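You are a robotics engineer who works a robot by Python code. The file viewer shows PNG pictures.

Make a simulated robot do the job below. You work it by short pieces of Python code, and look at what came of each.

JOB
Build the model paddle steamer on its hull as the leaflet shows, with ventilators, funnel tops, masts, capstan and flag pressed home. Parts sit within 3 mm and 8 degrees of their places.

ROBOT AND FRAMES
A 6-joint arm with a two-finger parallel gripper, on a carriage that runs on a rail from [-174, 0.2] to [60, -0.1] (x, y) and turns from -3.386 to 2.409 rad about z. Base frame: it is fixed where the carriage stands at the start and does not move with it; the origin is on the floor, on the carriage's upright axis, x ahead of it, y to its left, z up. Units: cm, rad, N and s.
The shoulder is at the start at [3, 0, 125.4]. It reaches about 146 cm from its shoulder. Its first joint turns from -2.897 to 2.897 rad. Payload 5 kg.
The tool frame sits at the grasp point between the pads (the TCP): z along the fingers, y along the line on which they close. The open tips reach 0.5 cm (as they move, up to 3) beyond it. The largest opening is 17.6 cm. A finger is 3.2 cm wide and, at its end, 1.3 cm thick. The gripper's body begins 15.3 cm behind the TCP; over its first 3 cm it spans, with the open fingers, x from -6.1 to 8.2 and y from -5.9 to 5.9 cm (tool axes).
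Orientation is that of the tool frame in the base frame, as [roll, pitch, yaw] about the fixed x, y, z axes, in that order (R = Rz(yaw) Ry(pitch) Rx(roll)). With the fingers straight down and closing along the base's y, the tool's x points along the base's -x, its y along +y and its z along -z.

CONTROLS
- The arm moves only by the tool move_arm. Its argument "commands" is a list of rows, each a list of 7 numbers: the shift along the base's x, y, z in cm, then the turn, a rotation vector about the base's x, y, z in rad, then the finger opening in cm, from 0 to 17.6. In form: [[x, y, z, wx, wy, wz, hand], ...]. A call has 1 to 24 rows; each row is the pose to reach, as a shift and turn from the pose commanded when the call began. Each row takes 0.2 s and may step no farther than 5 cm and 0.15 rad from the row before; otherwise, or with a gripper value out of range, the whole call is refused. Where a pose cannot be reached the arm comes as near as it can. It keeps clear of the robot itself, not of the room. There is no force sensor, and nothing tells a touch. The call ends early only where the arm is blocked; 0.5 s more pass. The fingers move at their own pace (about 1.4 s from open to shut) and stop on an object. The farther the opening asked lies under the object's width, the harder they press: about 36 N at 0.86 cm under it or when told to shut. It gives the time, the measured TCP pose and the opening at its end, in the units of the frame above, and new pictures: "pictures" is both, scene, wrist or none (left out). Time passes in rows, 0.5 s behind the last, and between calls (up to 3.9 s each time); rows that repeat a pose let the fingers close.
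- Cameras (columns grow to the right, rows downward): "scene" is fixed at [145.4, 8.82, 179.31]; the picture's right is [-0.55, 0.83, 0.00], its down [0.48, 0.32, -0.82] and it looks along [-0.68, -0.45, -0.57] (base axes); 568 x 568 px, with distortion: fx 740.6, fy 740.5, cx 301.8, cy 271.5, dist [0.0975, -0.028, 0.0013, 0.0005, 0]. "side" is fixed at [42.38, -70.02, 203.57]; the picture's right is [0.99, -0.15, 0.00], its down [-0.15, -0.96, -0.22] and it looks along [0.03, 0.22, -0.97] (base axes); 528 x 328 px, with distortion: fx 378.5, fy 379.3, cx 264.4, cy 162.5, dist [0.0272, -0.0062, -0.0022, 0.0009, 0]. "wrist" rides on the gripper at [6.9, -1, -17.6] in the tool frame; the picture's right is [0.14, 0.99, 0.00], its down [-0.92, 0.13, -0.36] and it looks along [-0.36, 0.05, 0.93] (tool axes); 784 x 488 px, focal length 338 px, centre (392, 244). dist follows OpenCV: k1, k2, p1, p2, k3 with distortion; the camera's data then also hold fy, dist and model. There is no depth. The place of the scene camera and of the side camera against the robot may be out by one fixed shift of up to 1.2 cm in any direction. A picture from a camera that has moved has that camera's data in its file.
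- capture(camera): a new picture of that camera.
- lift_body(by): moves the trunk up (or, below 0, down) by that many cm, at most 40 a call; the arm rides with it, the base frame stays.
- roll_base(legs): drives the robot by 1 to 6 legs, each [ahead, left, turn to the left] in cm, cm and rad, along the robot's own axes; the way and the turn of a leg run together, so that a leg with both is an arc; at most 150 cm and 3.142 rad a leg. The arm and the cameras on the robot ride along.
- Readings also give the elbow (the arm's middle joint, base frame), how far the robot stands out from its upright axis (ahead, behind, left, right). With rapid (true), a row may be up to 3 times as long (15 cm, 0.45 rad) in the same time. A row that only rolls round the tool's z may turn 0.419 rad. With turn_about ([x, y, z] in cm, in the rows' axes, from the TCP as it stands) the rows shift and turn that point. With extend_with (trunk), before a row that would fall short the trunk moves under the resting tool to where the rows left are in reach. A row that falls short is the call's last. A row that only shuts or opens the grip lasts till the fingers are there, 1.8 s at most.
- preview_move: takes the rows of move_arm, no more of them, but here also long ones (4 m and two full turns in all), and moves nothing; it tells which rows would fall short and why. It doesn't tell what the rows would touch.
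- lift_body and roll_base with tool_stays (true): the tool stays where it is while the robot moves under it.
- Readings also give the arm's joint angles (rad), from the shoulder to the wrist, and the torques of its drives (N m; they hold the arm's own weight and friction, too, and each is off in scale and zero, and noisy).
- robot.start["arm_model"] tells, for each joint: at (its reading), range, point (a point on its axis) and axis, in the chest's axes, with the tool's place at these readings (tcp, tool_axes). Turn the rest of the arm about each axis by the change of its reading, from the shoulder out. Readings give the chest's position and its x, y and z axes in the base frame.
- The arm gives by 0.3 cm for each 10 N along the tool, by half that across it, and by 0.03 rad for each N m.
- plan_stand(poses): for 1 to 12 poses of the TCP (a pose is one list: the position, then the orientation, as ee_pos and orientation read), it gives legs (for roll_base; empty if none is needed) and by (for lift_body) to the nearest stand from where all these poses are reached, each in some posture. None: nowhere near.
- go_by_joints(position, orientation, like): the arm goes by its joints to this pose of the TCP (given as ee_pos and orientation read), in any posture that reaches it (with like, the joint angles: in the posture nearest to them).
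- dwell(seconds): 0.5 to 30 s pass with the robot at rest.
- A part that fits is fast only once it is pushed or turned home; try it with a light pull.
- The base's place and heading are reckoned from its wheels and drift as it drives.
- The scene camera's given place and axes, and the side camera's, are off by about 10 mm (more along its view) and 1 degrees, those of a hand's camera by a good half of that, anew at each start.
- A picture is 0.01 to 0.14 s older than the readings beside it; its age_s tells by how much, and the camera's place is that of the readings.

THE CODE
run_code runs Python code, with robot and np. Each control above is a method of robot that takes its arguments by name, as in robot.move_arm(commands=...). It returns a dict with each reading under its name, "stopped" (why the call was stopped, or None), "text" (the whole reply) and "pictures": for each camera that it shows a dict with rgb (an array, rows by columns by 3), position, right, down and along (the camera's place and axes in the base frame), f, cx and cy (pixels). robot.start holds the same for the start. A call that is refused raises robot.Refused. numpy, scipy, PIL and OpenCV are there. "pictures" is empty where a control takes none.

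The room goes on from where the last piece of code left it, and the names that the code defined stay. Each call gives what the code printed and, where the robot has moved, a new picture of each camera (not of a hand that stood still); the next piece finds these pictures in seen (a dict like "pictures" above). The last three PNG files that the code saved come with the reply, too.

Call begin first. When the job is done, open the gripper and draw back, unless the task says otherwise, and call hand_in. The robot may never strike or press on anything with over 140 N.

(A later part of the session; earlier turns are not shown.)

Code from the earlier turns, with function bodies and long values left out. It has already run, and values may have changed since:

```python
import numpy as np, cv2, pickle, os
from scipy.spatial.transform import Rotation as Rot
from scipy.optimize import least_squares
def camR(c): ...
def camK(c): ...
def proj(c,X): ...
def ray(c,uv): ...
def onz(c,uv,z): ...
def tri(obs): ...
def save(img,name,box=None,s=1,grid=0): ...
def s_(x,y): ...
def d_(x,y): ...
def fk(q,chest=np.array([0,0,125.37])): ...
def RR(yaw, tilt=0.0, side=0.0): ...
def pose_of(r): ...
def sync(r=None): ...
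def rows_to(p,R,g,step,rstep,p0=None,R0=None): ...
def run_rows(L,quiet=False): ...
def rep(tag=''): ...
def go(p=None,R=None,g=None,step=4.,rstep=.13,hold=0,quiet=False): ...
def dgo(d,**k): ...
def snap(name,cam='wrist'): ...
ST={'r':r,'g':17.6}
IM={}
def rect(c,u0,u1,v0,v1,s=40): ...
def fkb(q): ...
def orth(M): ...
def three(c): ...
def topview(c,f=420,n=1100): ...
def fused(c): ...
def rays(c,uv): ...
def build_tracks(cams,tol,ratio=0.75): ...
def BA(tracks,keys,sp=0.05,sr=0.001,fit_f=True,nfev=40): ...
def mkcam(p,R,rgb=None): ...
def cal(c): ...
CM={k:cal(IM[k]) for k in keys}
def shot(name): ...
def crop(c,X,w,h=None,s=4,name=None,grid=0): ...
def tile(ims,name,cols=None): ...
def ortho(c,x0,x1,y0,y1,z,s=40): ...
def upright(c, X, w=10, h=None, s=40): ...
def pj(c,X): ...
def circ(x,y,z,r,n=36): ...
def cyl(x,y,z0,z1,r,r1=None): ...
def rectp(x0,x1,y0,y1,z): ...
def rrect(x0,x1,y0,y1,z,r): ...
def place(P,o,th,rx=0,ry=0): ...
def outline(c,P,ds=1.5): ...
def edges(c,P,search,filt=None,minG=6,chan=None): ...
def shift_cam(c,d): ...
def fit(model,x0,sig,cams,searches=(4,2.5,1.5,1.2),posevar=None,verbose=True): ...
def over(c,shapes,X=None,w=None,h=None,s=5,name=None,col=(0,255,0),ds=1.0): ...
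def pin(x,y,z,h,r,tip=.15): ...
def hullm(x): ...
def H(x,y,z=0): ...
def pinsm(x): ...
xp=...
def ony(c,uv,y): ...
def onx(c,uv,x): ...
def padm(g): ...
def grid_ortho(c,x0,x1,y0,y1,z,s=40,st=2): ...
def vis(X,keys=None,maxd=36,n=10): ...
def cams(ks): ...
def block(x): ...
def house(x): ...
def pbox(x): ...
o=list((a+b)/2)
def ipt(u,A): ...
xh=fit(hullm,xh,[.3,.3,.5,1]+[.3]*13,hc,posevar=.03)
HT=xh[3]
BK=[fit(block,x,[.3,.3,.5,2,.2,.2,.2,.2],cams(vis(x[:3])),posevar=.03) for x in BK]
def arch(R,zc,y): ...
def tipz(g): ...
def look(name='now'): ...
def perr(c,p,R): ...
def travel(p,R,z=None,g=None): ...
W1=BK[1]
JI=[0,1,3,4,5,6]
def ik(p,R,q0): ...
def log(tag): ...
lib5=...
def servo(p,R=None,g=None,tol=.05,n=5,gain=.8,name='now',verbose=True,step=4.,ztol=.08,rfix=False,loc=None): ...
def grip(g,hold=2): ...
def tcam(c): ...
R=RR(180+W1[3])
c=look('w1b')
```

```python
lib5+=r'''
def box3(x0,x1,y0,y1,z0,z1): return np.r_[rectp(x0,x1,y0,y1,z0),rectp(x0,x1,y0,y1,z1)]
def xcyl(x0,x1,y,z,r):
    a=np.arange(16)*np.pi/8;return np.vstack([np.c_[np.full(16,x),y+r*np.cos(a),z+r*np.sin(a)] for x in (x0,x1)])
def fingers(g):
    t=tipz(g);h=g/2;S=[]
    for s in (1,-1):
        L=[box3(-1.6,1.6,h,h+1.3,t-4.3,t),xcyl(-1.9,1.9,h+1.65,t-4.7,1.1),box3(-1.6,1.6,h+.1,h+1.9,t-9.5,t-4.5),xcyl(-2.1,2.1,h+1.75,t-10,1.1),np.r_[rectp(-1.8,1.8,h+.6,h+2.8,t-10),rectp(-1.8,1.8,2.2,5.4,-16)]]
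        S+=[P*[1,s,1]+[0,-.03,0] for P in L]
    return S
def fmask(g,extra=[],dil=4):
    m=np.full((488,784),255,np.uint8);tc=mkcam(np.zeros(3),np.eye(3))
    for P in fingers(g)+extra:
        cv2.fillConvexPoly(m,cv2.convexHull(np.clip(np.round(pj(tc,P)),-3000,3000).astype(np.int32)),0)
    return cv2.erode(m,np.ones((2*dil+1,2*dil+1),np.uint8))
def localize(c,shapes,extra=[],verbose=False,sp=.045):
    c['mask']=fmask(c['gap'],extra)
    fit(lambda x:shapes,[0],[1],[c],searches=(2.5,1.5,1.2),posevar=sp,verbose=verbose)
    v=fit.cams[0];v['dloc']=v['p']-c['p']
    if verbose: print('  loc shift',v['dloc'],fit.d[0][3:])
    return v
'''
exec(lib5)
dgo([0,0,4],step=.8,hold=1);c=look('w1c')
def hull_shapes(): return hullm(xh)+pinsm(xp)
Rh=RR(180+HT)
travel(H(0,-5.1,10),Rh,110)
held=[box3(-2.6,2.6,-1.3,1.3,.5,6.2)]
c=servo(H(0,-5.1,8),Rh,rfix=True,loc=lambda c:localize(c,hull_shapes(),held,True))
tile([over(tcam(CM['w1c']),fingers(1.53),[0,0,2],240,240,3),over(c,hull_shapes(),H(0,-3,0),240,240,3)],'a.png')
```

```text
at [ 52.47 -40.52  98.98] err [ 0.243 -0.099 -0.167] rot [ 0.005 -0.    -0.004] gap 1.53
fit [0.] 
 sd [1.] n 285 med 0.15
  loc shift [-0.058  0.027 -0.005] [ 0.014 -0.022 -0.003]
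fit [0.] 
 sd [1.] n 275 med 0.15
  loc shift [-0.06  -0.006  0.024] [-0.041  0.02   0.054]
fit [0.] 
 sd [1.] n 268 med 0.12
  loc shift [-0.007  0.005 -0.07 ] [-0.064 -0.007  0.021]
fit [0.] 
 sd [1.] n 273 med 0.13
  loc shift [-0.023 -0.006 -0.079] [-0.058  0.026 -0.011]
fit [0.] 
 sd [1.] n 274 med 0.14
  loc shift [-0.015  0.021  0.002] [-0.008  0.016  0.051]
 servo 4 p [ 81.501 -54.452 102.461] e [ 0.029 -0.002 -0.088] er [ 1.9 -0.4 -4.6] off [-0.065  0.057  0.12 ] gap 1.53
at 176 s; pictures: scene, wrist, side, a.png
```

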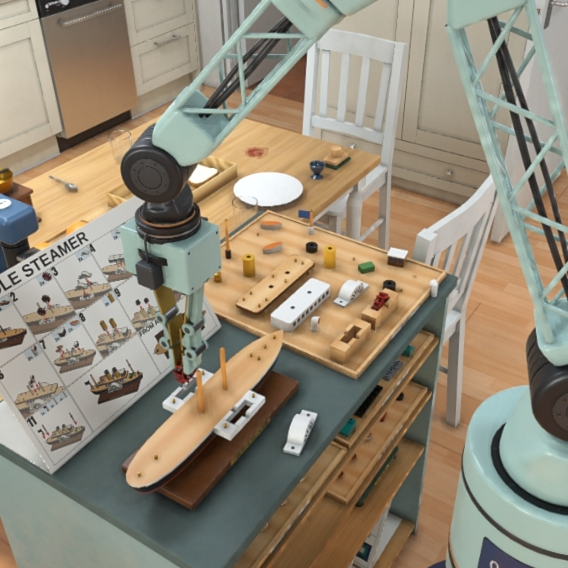

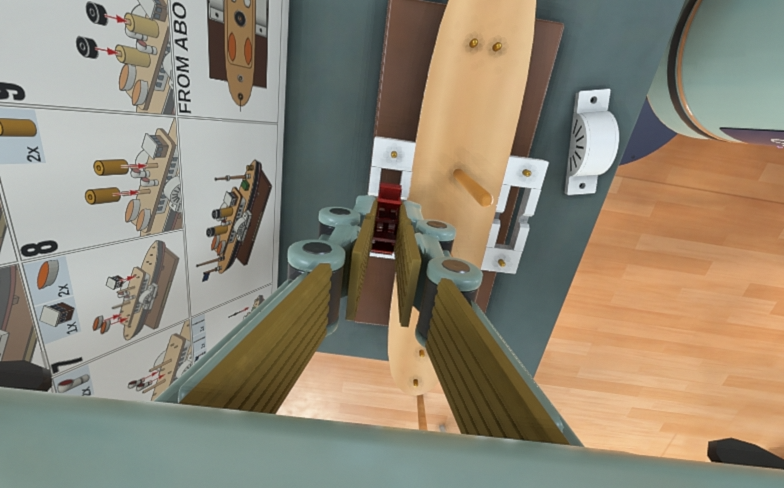

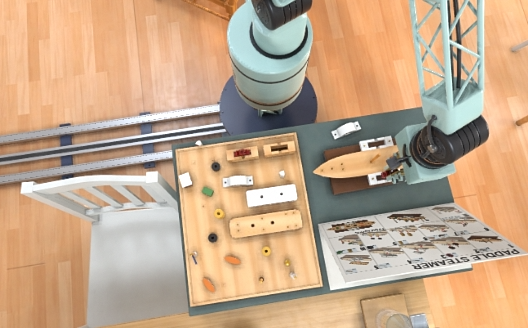

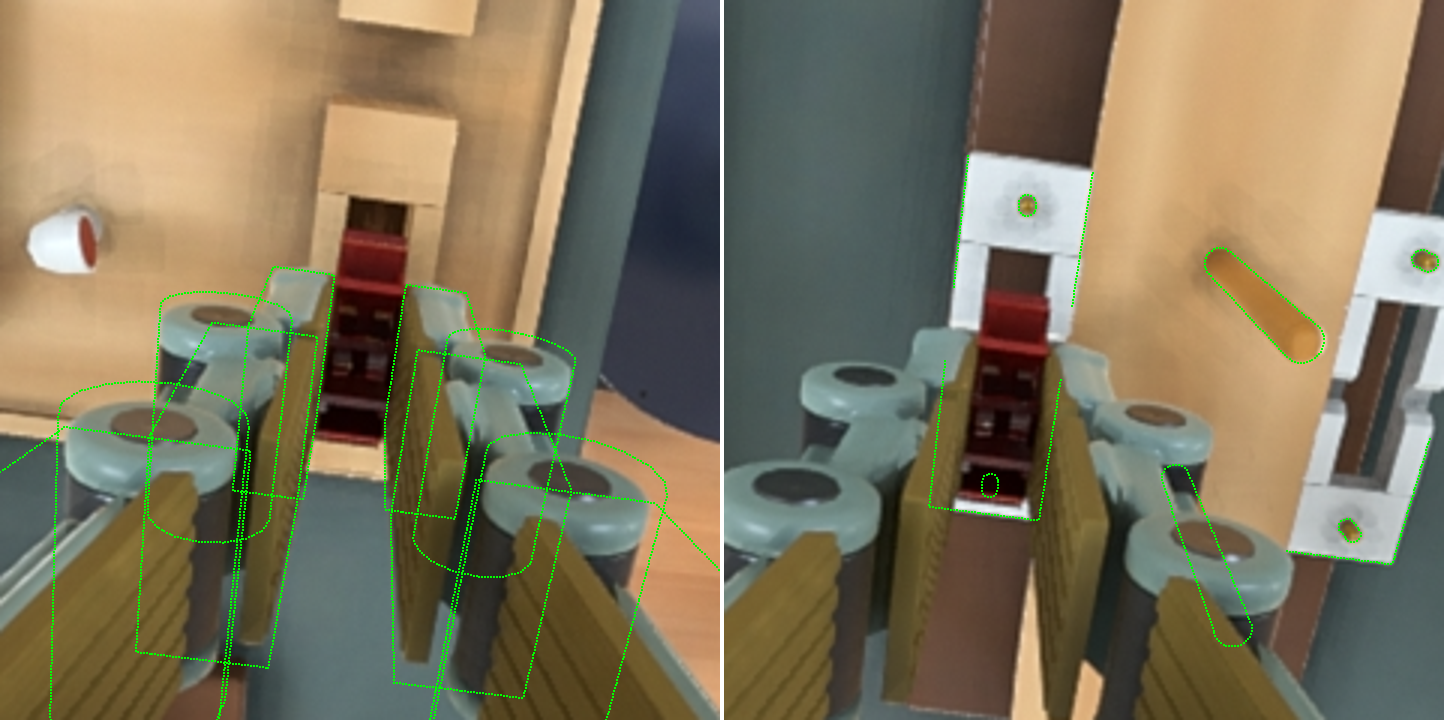

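```python
L=lambda c:localize(c,hull_shapes(),held)
c=servo(H(0.02,-5.1,6.4),loc=L,step=1,ztol=.15)
c=servo(H(0.02,-5.1,5.2),loc=L,step=.6,ztol=.15,n=3)
c=servo(H(0.02,-5.1,4.0),loc=L,step=.6,ztol=.15,n=3,name='w1d')
c=servo(H(0.02,-5.1,3.1),loc=L,step=.4,ztol=.1,n=2,name='w1e')
tile([over(CM[k],hull_shapes(),H(0,-5.1,0),160,160,4) for k in ('w1d','w1e')],'a.png')
```

```text
servo 0 p [ 81.511 -54.491 100.906] e [ 0.019 -0.041 -0.044] er [ 1.8 -0.4 -4.6] off [-0.065  0.057  0.12 ] gap 1.53
 servo 0 p [ 81.519 -54.478  99.671] e [ 0.027 -0.027 -0.078] er [ 2.5  0.5 -4.3] off [-0.065  0.057  0.12 ] gap 1.53
 servo 1 p [ 81.535 -54.415  98.572] e [0.042 0.035 0.022] er [ 1.2  0.3 -4.4] off [0.01  0.103 0.12 ] gap 1.53
 servo 1 p [ 81.519 -54.401  97.773] e [0.027 0.049 0.123] er [ 2.1  1.5 -3.7] off [0.01  0.009 0.12 ] gap 1.53
at 181 s; pictures: scene, wrist, side, a.png
```

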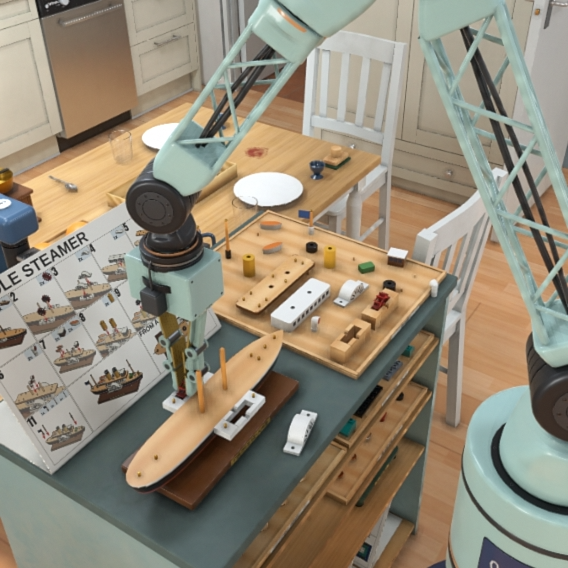

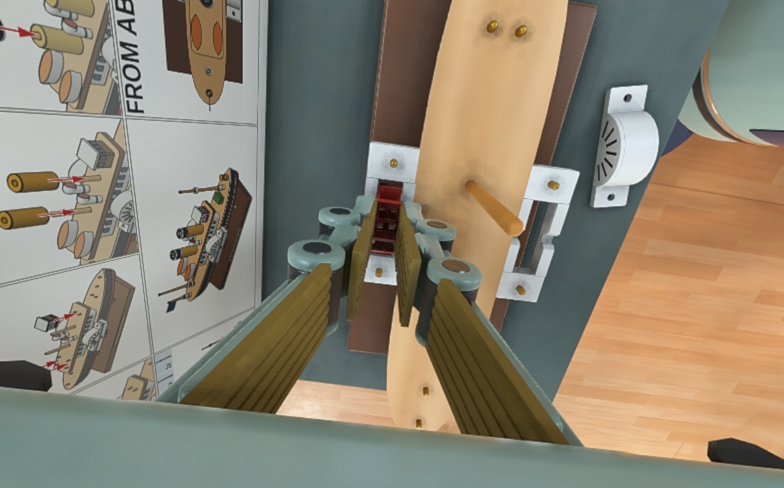

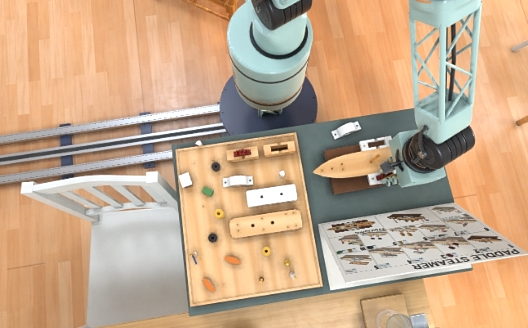

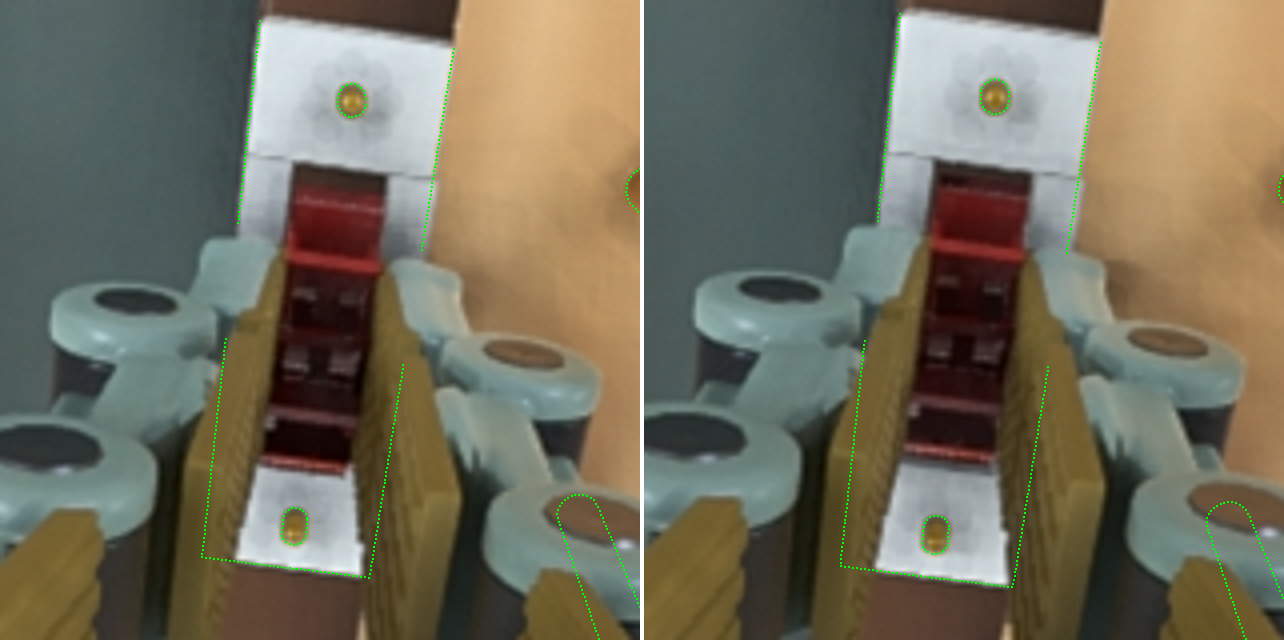

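```python
dgo([0,0,-.15],hold=1);c=L(look());print(c['p']-H(0,-5.1,0))
grip(1.7);grip(3.4)
c=L(look('w1f'))
dgo([0,0,4],step=1,hold=1);c2=localize(look('w1g'),hull_shapes())
tile([over(k,[],H(0,-5.1,0),160,160,4) for k in (c,c2)],'a.png')
# second wheel
W2=BK[0];R=RR(180+W2[3])
travel([W2[0],W2[1],100],R,110)
c=servo([W2[0],W2[1],98.5],R,rfix=True,ztol=.15)
c=servo([W2[0],W2[1],96.2],R,step=1.5,ztol=.15)
c=servo([W2[0],W2[1],95.08],R,step=1,name='w2a')
grip(2.0);grip(1.0)
c=look('w2b');print(c['p']-W2[:3],c['gap'])
tile([over(CM[k],block(W2),W2[:3],160,160,4) for k in ('w2a','w2b')],'b.png')
```

```text
at [ 81.68 -54.47  97.77] err [ 0.177 -0.029  0.15 ] rot [ 0.002  0.005 -0.002] gap 1.53
[0.072 0.03  3.159]
 grip 1.7 -> 1.7
 grip 3.4 -> 3.41
 at [ 81.78 -54.37 101.66] err [0.277 0.071 0.04 ] rot [ 0.002  0.005 -0.004] gap 3.41
 servo 4 p [ 40.941 -40.205  98.5  ] e [-0.039 -0.062  0.   ] er [-2.7  1.4 -0.1] off [-0.181 -0.019  0.089] gap 3.41
 servo 1 p [ 40.937 -40.155  96.203] e [-0.043 -0.012  0.003] er [-2.9  1.  -0.4] off [-0.237 -0.084  0.089] gap 3.41
 servo 4 p [ 40.841 -40.164  95.219] e [-0.138 -0.022  0.139] er [-2.8  0.8 -1.1] off [-0.29  -0.053  0.077] gap 3.41
 grip 2.0 -> 2.01
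 grip 1.0 -> 1.52
[-0.115 -0.012  3.185] 1.52
at 201 s; pictures: scene, wrist, side, a.png, b.png
```

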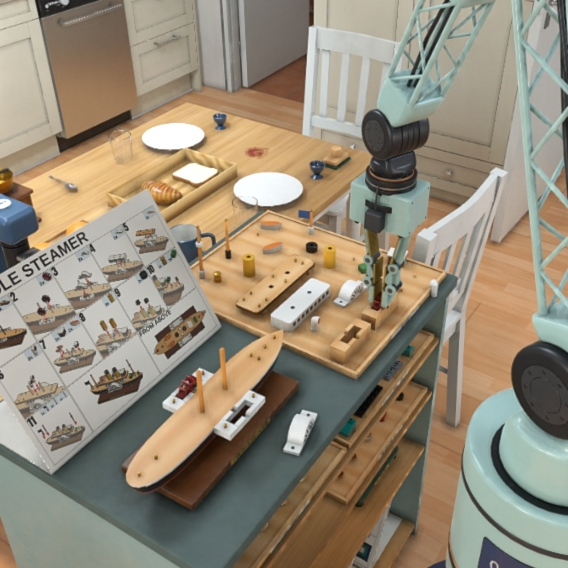

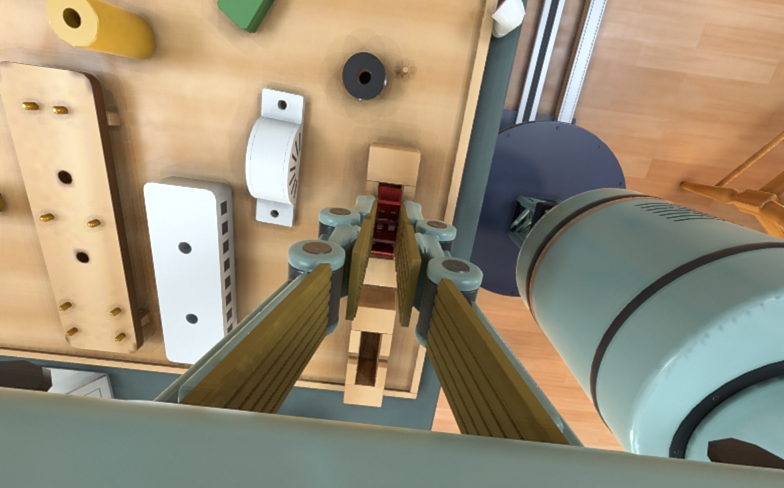

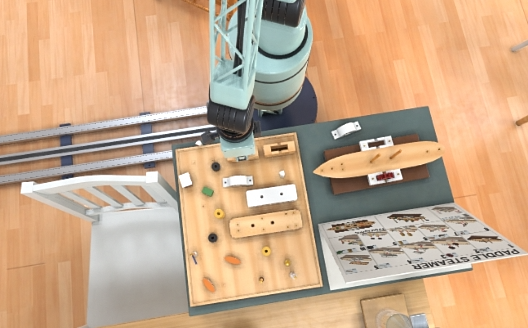

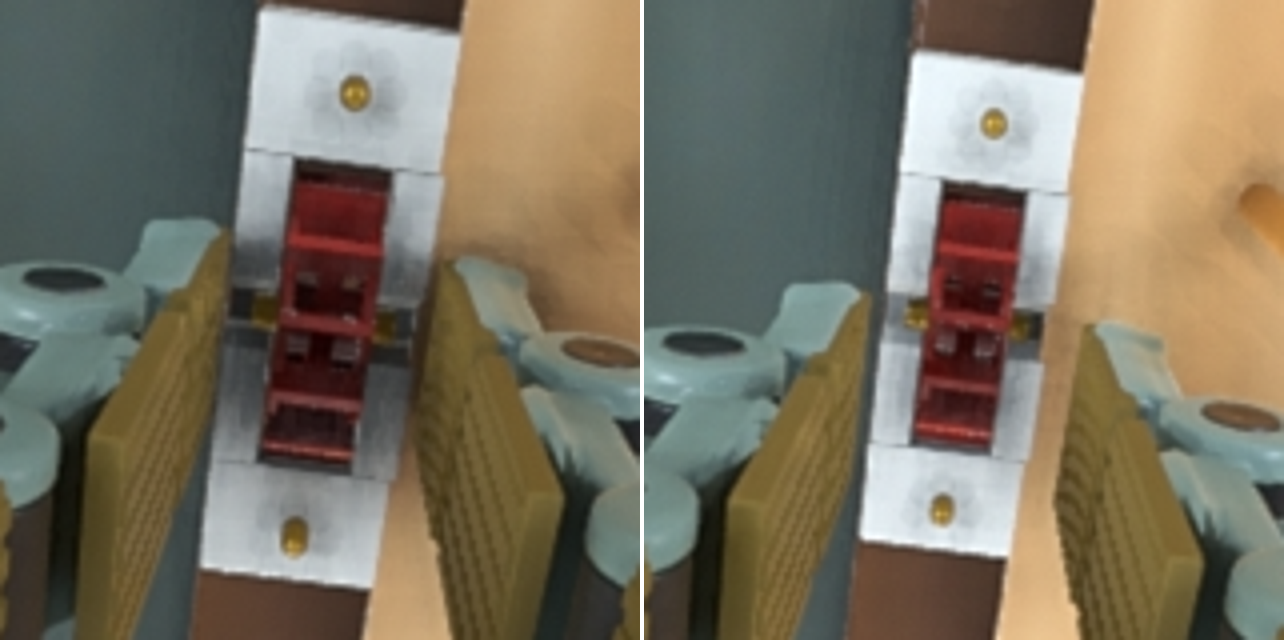

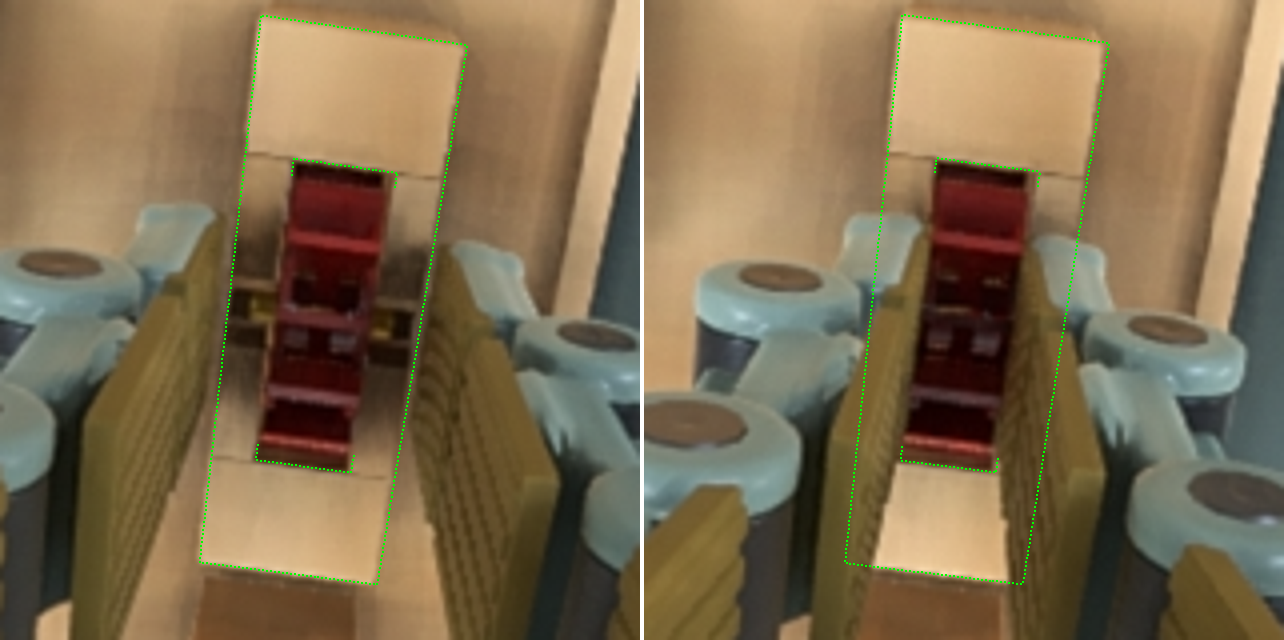

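```python
dgo([0,0,4],step=.8,hold=1,quiet=True)
travel(H(-.11,5.1,10),Rh,110)
c=servo(H(-.11,5.1,7.5),Rh,rfix=True,loc=L,ztol=.15)
c=servo(H(-.11,5.1,6.4),loc=L,step=1,ztol=.15)
c=servo(H(-.11,5.1,5.2),loc=L,step=.6,ztol=.15,n=3)
c=servo(H(-.11,5.1,4.1),loc=L,step=.6,ztol=.15,n=3,name='w2d')
c=servo(H(-.11,5.1,3.2),loc=L,step=.4,ztol=.1,n=1,name='w2e')
tile([over(CM[k],hull_shapes(),H(0,5.1,0),160,160,4) for k in ('w2d','w2e')],'a.png')
```

```text
servo 4 p [ 81.133 -44.331 101.953] e [ 0.008 -0.076 -0.097] er [-1.   0.5 -1.8] off [-0.142 -0.141 -0.001] gap 1.53
 servo 0 p [ 81.157 -44.271 100.892] e [ 0.032 -0.015 -0.058] er [-0.9  0.7 -1.3] off [-0.142 -0.141 -0.001] gap 1.53
 servo 1 p [ 81.158 -44.304  99.747] e [ 0.033 -0.048 -0.003] er [-1.2  0.3 -1.3] off [-0.171 -0.095  0.088] gap 1.53
 servo 2 p [ 81.118 -44.221  98.797] e [-0.007  0.034  0.147] er [-1.3 -0.2 -1.1] off [-0.137 -0.018  0.088] gap 1.53
 servo 0 p [ 81.114 -44.309  97.834] e [-0.011 -0.054  0.084] er [-0.1  0.4 -1.4] off [-0.137 -0.018  0.088] gap 1.53
at 216 s; pictures: scene, wrist, side, a.png
```

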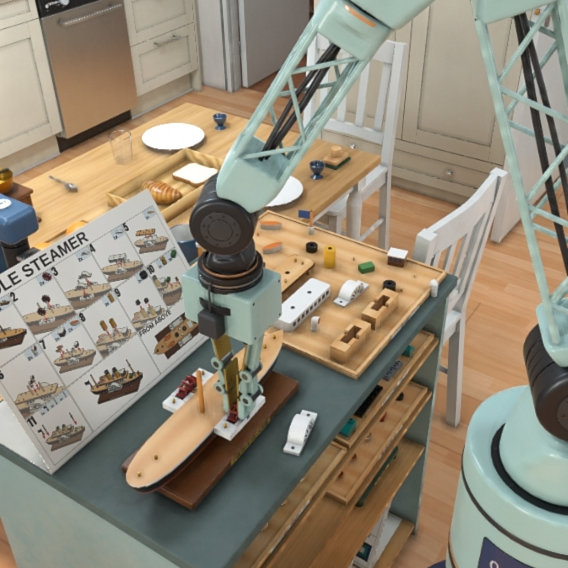

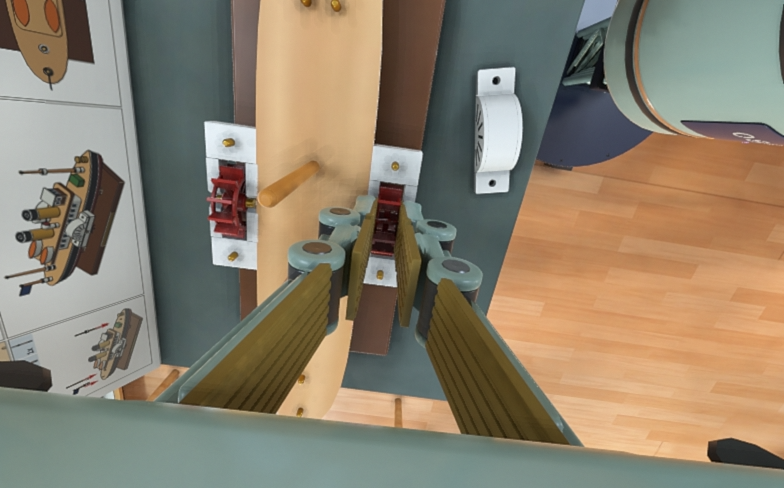

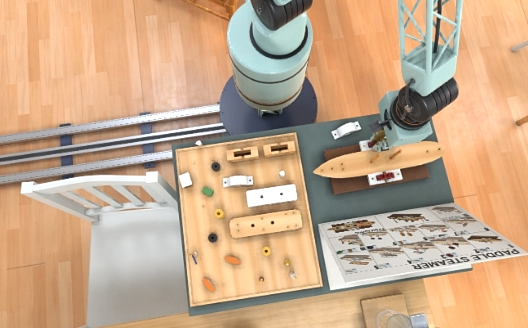

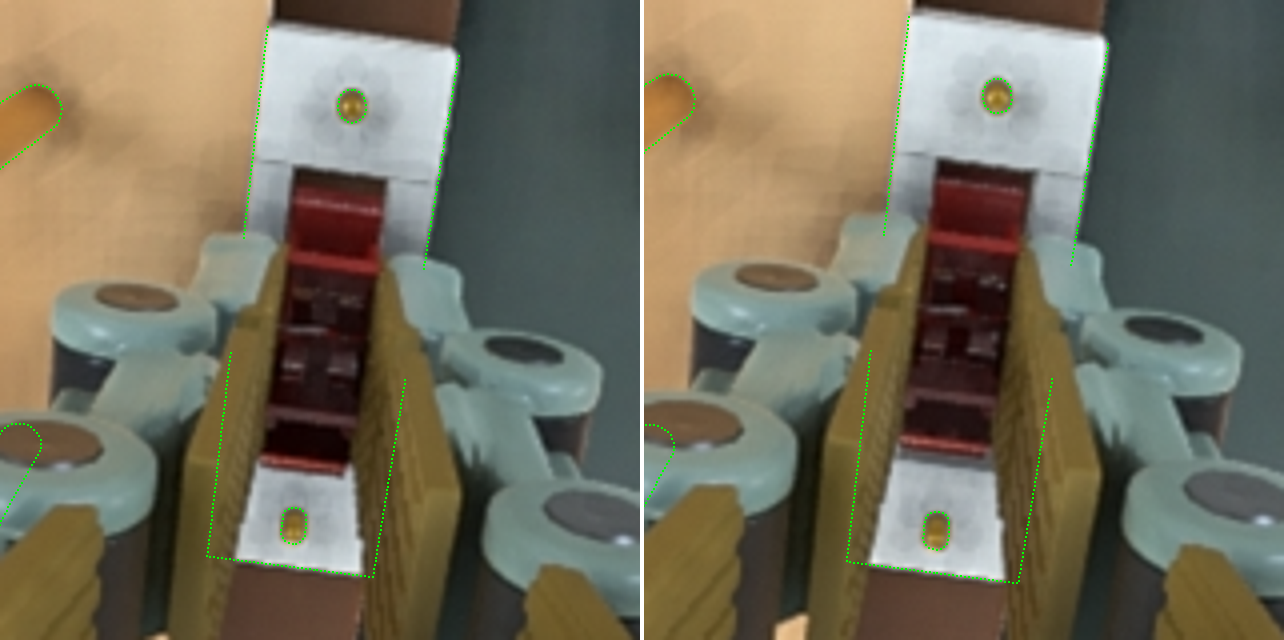

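```python
dgo([0,0,-.1],hold=1,quiet=True);grip(1.7);grip(3.4)
dgo([0,0,4],step=1,hold=1,quiet=True);c2=localize(look('w2g'),hull_shapes())
dgo([0,0,6],quiet=True)
ST['r']=robot.lift_body(by=-3.8,tool_stays=True);rep();print(ST['r']['chest position'],ST['r']['trunk travel left (down, up)'])
go(g=5,quiet=True)
c3=look('b2a');print(localize(c3,hull_shapes(),verbose=True)['dloc'])
HK=[k for k in CM if k[0]=='h']
def pbox(x):
    ox,oy,oz,th=x[:4];L,W,hx,hr,R,zc=4.592,1.355,3.8,.273,2.9,-.58
    fl=lambda X,c:np.linalg.norm(X[:,:2]-[ox,oy],axis=1)>R+.45
    return [(place(rectp(-L,L,-W,W,0),[ox,oy,oz],th),{'filt':fl}),place(circ(hx,0,0,hr),[ox,oy,oz],th),place(circ(-hx,0,0,hr),[ox,oy,oz],th),
      (place(np.r_[arch(R,zc,W),arch(R,zc,-W)],[ox,oy,oz],th),{'filt':lambda X,c:X[:,2]>oz+.8})]
ks=vis([74.6,-37,88.7],HK,40)+['g10','g7','g5'];print(ks)
for k in ('g10','g7','g5'): CM[k]['mask']=fmask(CM[k]['gap'])
xb2=fit(pbox,[74.7,-37,88.7,13],[.3,.3,.5,2],cams(ks),posevar=.03,searches=(5,4,2.5,1.5,1.2))
tile([over(c2,[],H(0,5.1,0),160,160,3)]+[over(c,pbox(xb2),xb2[:3],160,160,3) for c in fit.cams[-2:]],'a.png')
```

```text
grip 1.7 -> 1.72
 grip 3.4 -> 3.4
 at [ 81.2  -44.28 107.74] err [ 0.212 -0.006  0.002] rot [-0.001 -0.001 -0.004] gap 3.4
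[56.02, -0.01, 103.63] [-0.3, 34.7]
fit [0.] 
 sd [1.] n 331 med 0.11
  loc shift [-0.042 -0.014  0.031] [-0.015  0.051  0.06 ]
[-0.042 -0.014  0.031]
['h13', 'h14', 'h2', 'h11', 'h4', 'g10', 'g7', 'g5']
fit [ 74.727 -36.974  88.665  13.219] 
 sd [0.014 0.015 0.025 0.045] n 1095 med 0.12
at 223 s; pictures: scene, wrist, side, a.png
```

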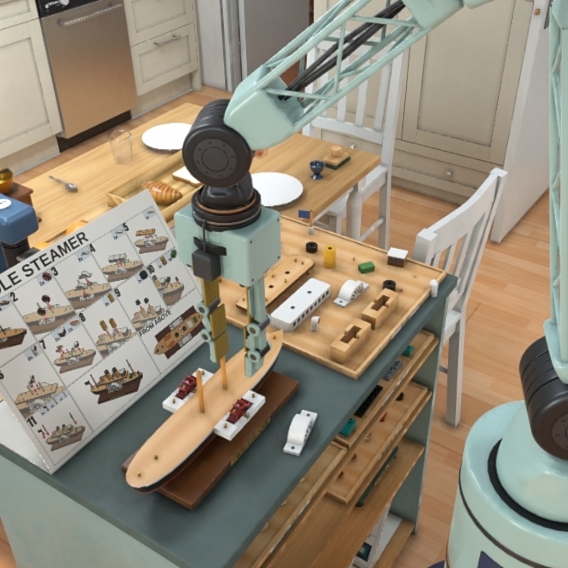

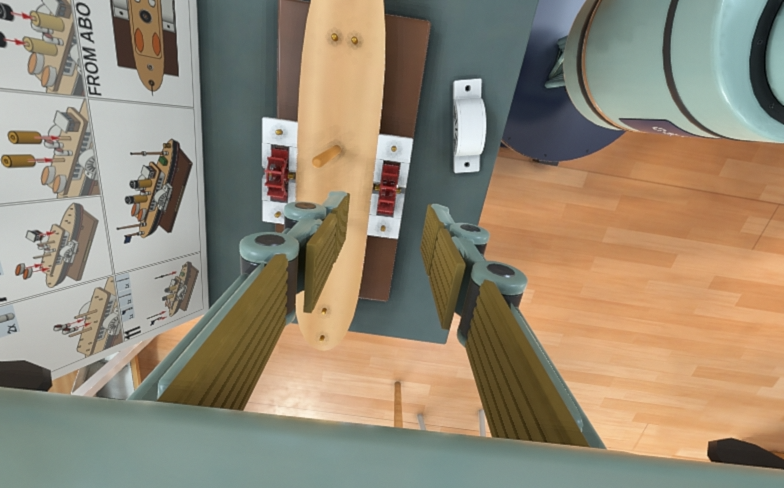

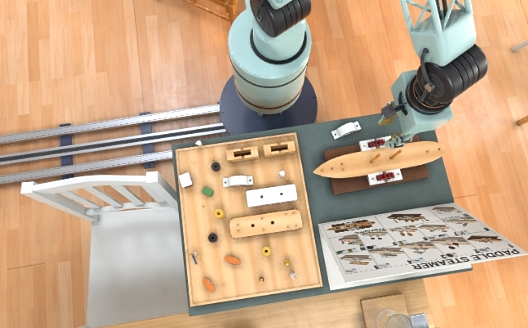

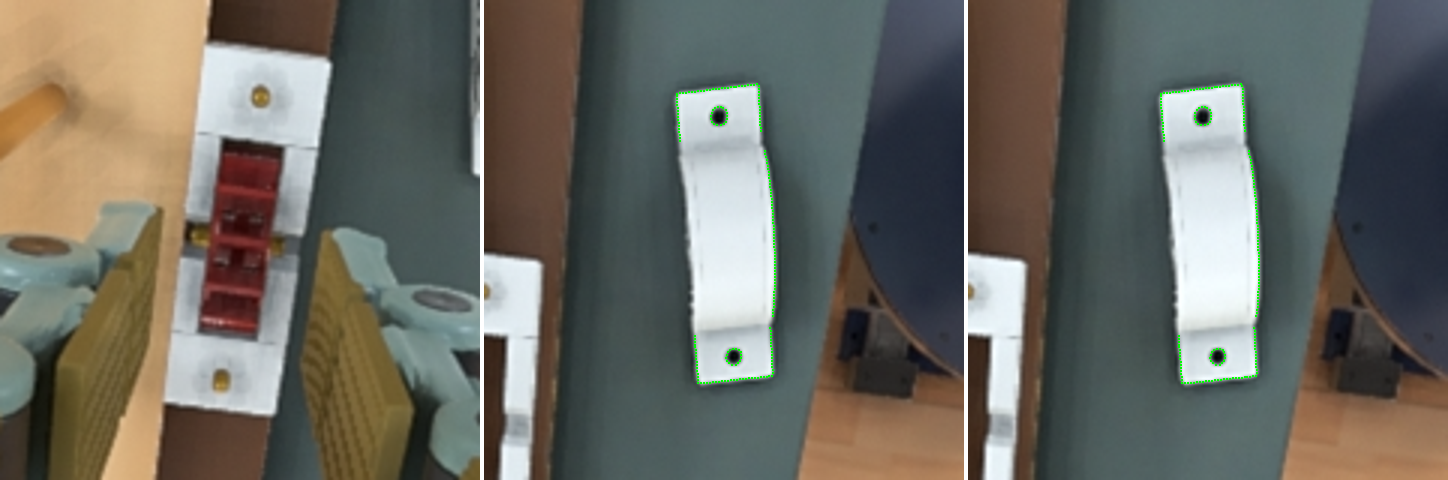

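```python
lib5+=r'''
RU=RR(0)
def ucam(c,extra=[]):
    v=mkcam(np.zeros(3),RU,c['rgb']);v['gap']=c['gap'];v['mask']=fmask(c['gap'],extra,1);return v
def u2w(c,P): return c['p']+np.asarray(P)@(c['R']@RU.T).T
def w2u(c,P): return (np.asarray(P)-c['p'])@(c['R']@RU.T)
def u2t(P): return np.asarray(P)*[1,-1,-1]
def servo(p,R=None,g=None,tol=.05,n=5,gain=.75,name='now',verbose=True,step=4.,ztol=.15,rfix=False,loc=None,pt=(0,0,0)):
    p=np.array(p,float);R=ST['wantR'] if R is None else R;ST['wantR']=R;pt=np.array(pt,float)
    dp,dr=ST.get('dp',np.zeros(3)),ST.get('dr',np.zeros(3));p0=p-R@RU.T@pt
    for i in range(n):
        go(p0+dp,Rot.from_rotvec(dr).as_matrix()@R,g,hold=2,quiet=True,step=step);c=look(name)
        if loc: c=CM[name]=loc(c)
        _,er=perr(c,p,R);e=u2w(c,pt)-p;bad=(np.abs(er)>.0056)&rfix
        ok=np.abs(e[:2]).max()<tol and abs(e[2])<ztol and not bad.any()
        if verbose>1 or (verbose and (ok or i==n-1)): print(' servo',i,'z %.2f'%p[2],'e',np.round(e,2),'er',np.round(er*1e3,1),'off',np.round(dp,2),'gap',c['gap'])
        if ok or i==n-1: break
        dp=np.clip(dp-gain*e*(np.abs(e)>np.array([tol,tol,ztol])*.7),-.9,.9);dr=np.clip(dr-np.where(bad,er*.8,0),-.03,.03)
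    ST['dp'],ST['dr']=dp,dr;c['e']=e;c['er']=er
    return c
def pick(xy,ztip,yaw,gopen,w,gclose,name,hover=4,zt=110,ptx=0,lift=4):
    R=RR(yaw);z=ztip+tipz(w);pt=(ptx,0,0)
    travel(np.r_[xy,z+hover+1.5]-R@RU.T@np.array(pt,float),R,zt,gopen)
    servo([*xy,z+hover],R,rfix=True,tol=.1,pt=pt,n=3)
    servo([*xy,z+1],step=1.2,tol=.07,pt=pt,n=3)
    servo([*xy,z],step=.6,tol=.08,ztol=.1,name=name+'a',pt=pt,n=3)
    grip(w+.35);grip(gclose)
    c=look(name+'b')
    if lift: dgo([0,0,lift],step=.8,hold=1,quiet=True);look(name+'c')
    return c
'''
exec(lib5)
c=pick(xb2[:2],88.17+.55,180+xb2[3],3.9,2.7,2.0,'pb2')
o=w2u(c,xb2[:3]);print(o)
def pbox6(x):
    S=[q if isinstance(q,tuple) else (q,{}) for q in pbox([0,0,0,0])];Rm=Rot.from_euler('xyz',[x[4],x[5],x[3]],degrees=True).as_matrix()
    return tf(S,x[:3],Rm)
lib5+=r'''
def tf(S,o,Rm):
    out=[]
    for q in S:
        P,op=q if isinstance(q,tuple) else (q,{});op=dict(op)
        if op.get('filt'): op['filt']=(lambda f:lambda X,c:f((X-o)@Rm,c))(op['filt'])
        out.append((P@Rm.T+o,op))
    return out
def six(S): return lambda x:tf(S,np.array(x[:3]),Rot.from_euler('xyz',[x[4],x[5],x[3]],degrees=True).as_matrix())
'''
exec(lib5)
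PB=six(pbox([0,0,0,0]))
u=ucam(CM['pb2c']);hb=fit(PB,[*o,0,0,0],[.2,.2,.07,2,.5,1],[u])
over(u,PB(hb),o,200,200,4,'a.png')
```

```text
STOPPED t: 224.1
ee_pos: [76.15, -38.57, 110.31]
orientation: [-3.134, 0.003, -2.939]
finger_gap: 3.96
joint angles: [1.164, -0.04, 0.0, 2.271, 0.003, 0.904, -1.358]
joint torques: [1.76, -19.66, -0.7, -17.24, -0.04, -0.18, -0.49]
elbow: [59.8, -1.67, 168.79]
out of reach, approached as far as the arm can: row 4 (row 4: the arm would meet the robot's body; short by 1.8 cm and 0.017 rad)
joints allow a turn about the tool's z of: [4.363, -1.571]
trunk travel left (down, up): [-0.3, 34.7]
robot x, y, heading: [55.77, -0.07, 0.016]
stands out: [27.1, 253.2, 33.9, 45.3]
chest position: [56.03, -0.01, 103.62]
chest axes: [[1.0, 0.0095, -0.0001], [-0.0095, 1.0, 0.0], [0.0001, 0.0, 1.0]]
Traceback (most recent call last):
  File "code31", line 33, in <module>
    c=pick(xb2[:2],88.17+.55,180+xb2[3],3.9,2.7,2.0,'pb2')
RuntimeError: stopped
at 224 s; pictures: scene, wrist, side
```

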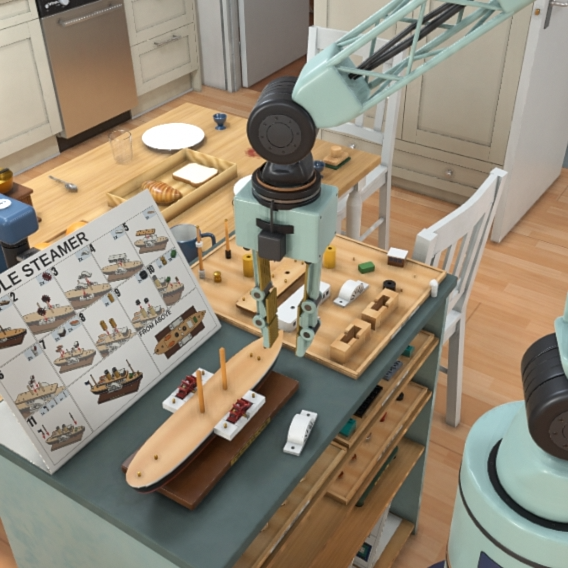

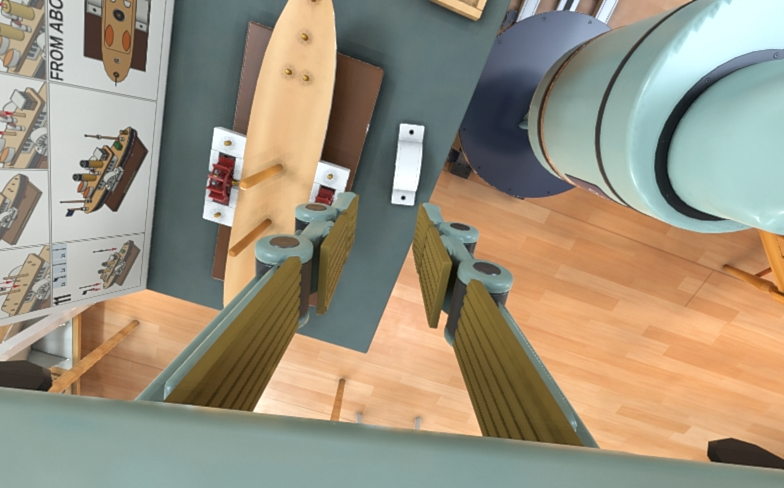

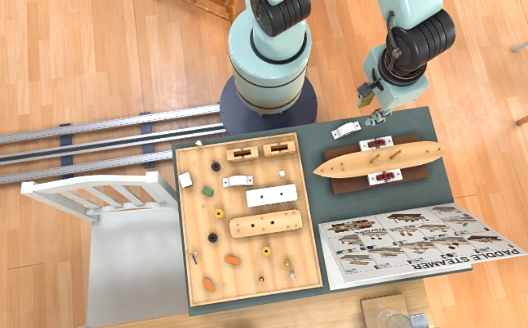

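```python
def preview(pts,R=None):
    R=ST['R'] if R is None else R
    rows=[[*map(float,np.array(p)-ST['p']),*map(float,Rot.from_matrix(R@ST['R'].T).as_rotvec()),ST['g']] for p in pts]
    return robot.preview_move(commands=rows)
r=preview([[76.5,-39,106],[76.5,-39,102],[74.7,-37,100],[74.7,-37,96],[74.7,-37,91.4]],RR(193.2));print(r)
r=preview([[74.7,-37,103],[74.7,-37,106]],RR(193.2));print(r['text'])
```

```text
{'stopped': None, 'text': 'every row is in reach', 'every row is in reach': '', 'pictures': {}}
every row is in reach
at 224 s; pictures: scene, wrist, side
```

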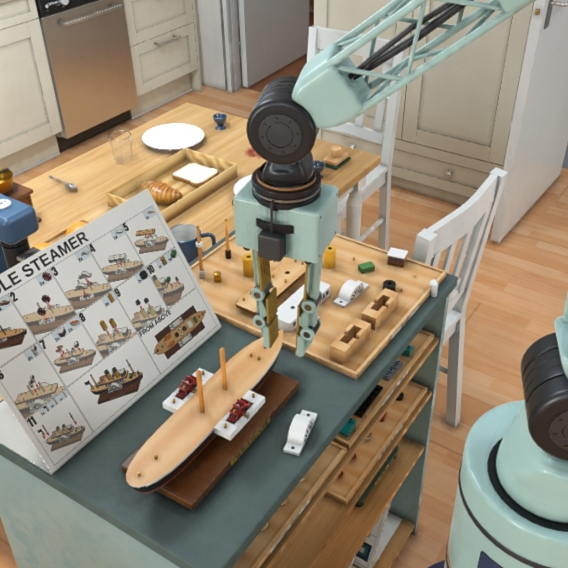

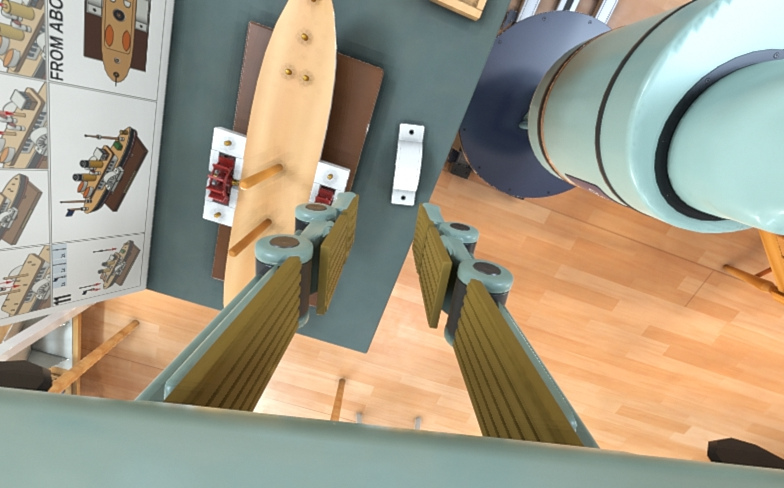

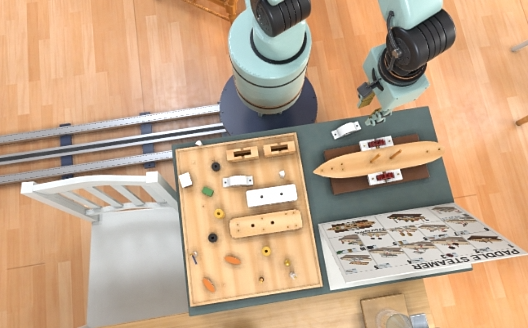

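```python
lib5=lib5.replace("d=mid[:2]-[59,0];mid[:2]=np.array([59,0])+d*max(1,48/np.linalg.norm(d))","d=mid[:2]-[59,0];mid[:2]=np.array([59,0])+d*max(1,(46 if z>105 else 39)/np.linalg.norm(d))")
lib5+=r'''
def tf(S,o,Rm):
    out=[]
    for q in S:
        P,op=q if isinstance(q,tuple) else (q,{});op=dict(op)
        if op.get('filt'): op['filt']=(lambda f:lambda X,c:f((X-o)@Rm,c))(op['filt'])
        out.append((P@Rm.T+o,op))
    return out
def six(S): return lambda x:tf(S,np.array(x[:3]),Rot.from_euler('xyz',[x[4],x[5],x[3]],degrees=True).as_matrix())
'''
exec(lib5)
go([76.5,-39,102],RR(193.2))
c=pick(xb2[:2],88.17+.55,180+xb2[3],3.9,2.7,2.0,'pb2',zt=101)
o=w2u(c,xb2[:3]);print(o)
PB=six(pbox([0,0,0,0]))
u=ucam(CM['pb2c']);hb=fit(PB,[*o,0,0,0],[.2,.2,.07,2,.5,1],[u])
over(u,PB(hb),o,200,200,4,'a.png')
```

```text
at [ 76.4  -38.77 101.6 ] err [-0.1   0.23 -0.4 ] rot [ 0.009  0.005 -0.003] gap 3.96
 servo 2 z 95.47 e [ 0.03 -0.15  0.02] er [ 2.5  8.  -1.9] off [ 0.24 -0.42  0.54] gap 3.96
 servo 2 z 92.47 e [ 0.04  0.06 -0.02] er [ 1.3  7.7 -1.4] off [ 0.11 -0.25  0.63] gap 3.96
 servo 1 z 91.47 e [0.04 0.   0.05] er [ 2.   8.3 -1.7] off [ 0.2  -0.25  0.51] gap 3.96
 grip 3.0500000000000003 -> 3.0
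 grip 2.0 -> 2.69
[ 0.02  -0.009 -2.852]
fit [ 0.009  0.348 -2.858 -3.335  0.153 -0.061] 
 sd [0.013 0.017 0.07  0.269 0.438 0.984] n 54 med 0.07
at 237 s; pictures: scene, wrist, side, a.png
```

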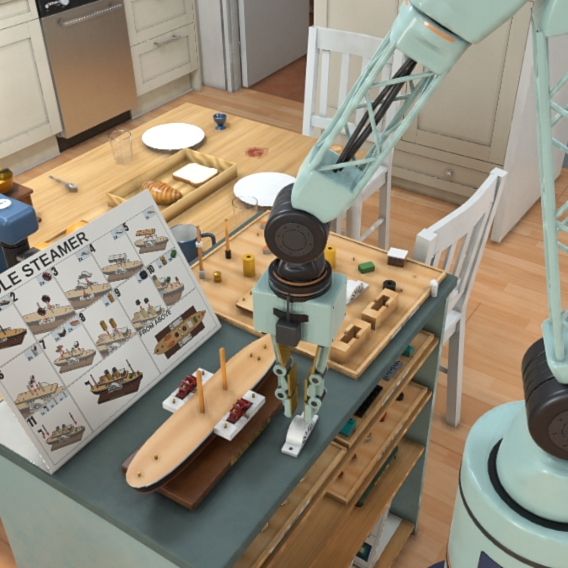

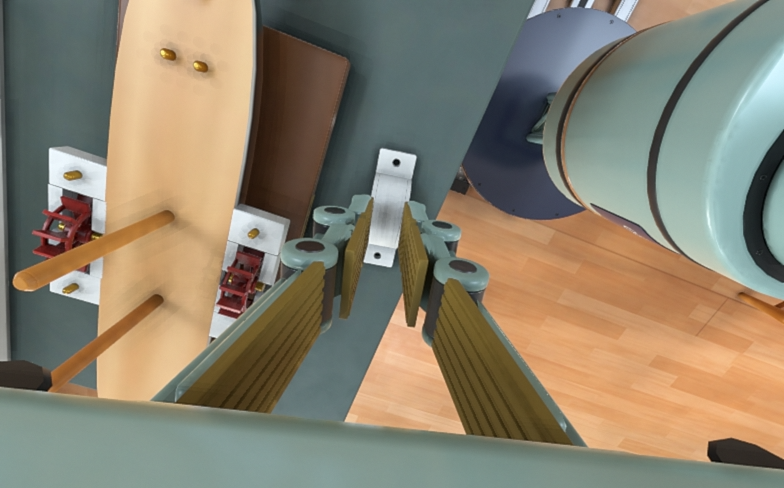

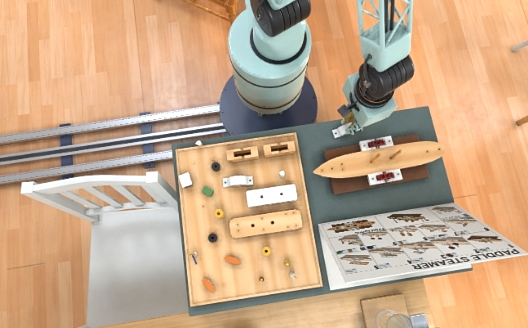

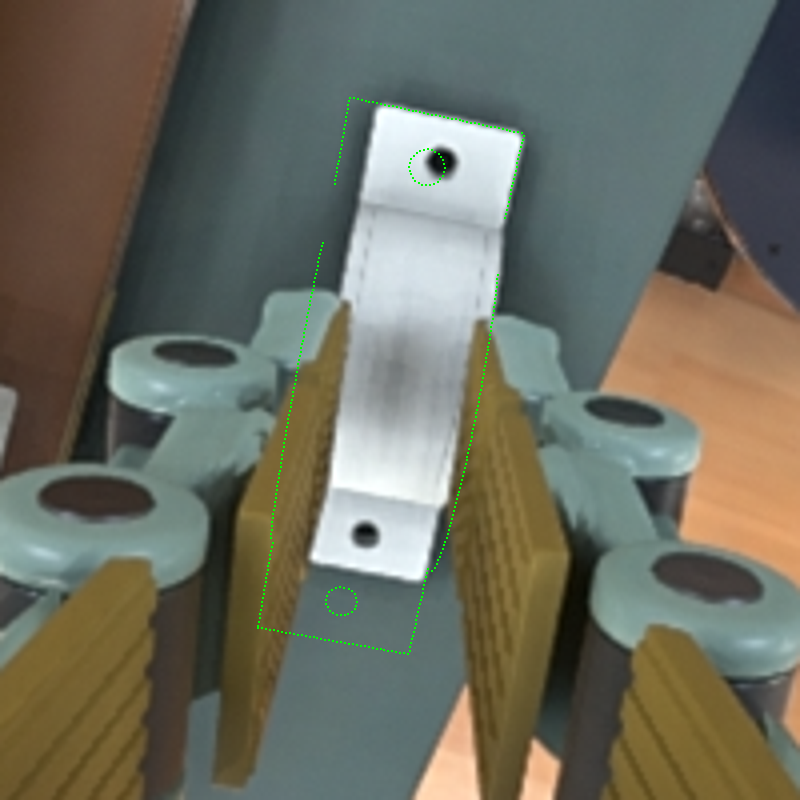

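```python
print([CM[k]['gap'] for k in ('pb2a','pb2b','pb2c')],[CM[k]['p'] for k in ('pb2a','pb2b','pb2c')])
for k in ('pb2a','pb2b','pb2c'):
    CM[k]['mask']=fmask(CM[k]['gap']);fit(PB,[*xb2,0,0],[.2,.2,.05,2,.5,.5],[CM[k]])
tile([over(CM[k],pbox(xb2),xb2[:3],170,170,3) for k in ('pb2a','pb2b','pb2c')],'a.png')
```

```text
[3.96, 2.69, 1.96] [array([ 74.767, -36.972,  91.527]), array([ 74.772, -36.983,  91.517]), array([ 74.643, -37.007,  95.427])]
fit [ 74.733 -36.923  88.605  13.243   0.119   0.469] 
 sd [0.007 0.005 0.029 0.066 0.163 0.276] n 249 med 0.09
fit [ 74.74  -37.013  88.607  12.892   0.024   0.379] 
 sd [0.008 0.006 0.034 0.086 0.376 0.304] n 142 med 0.09
fit [ 75.004 -36.938  88.632   9.62   -0.04    0.425] 
 sd [0.009 0.008 0.038 0.123 0.359 0.341] n 117 med 0.07
at 237 s; pictures: a.png
```

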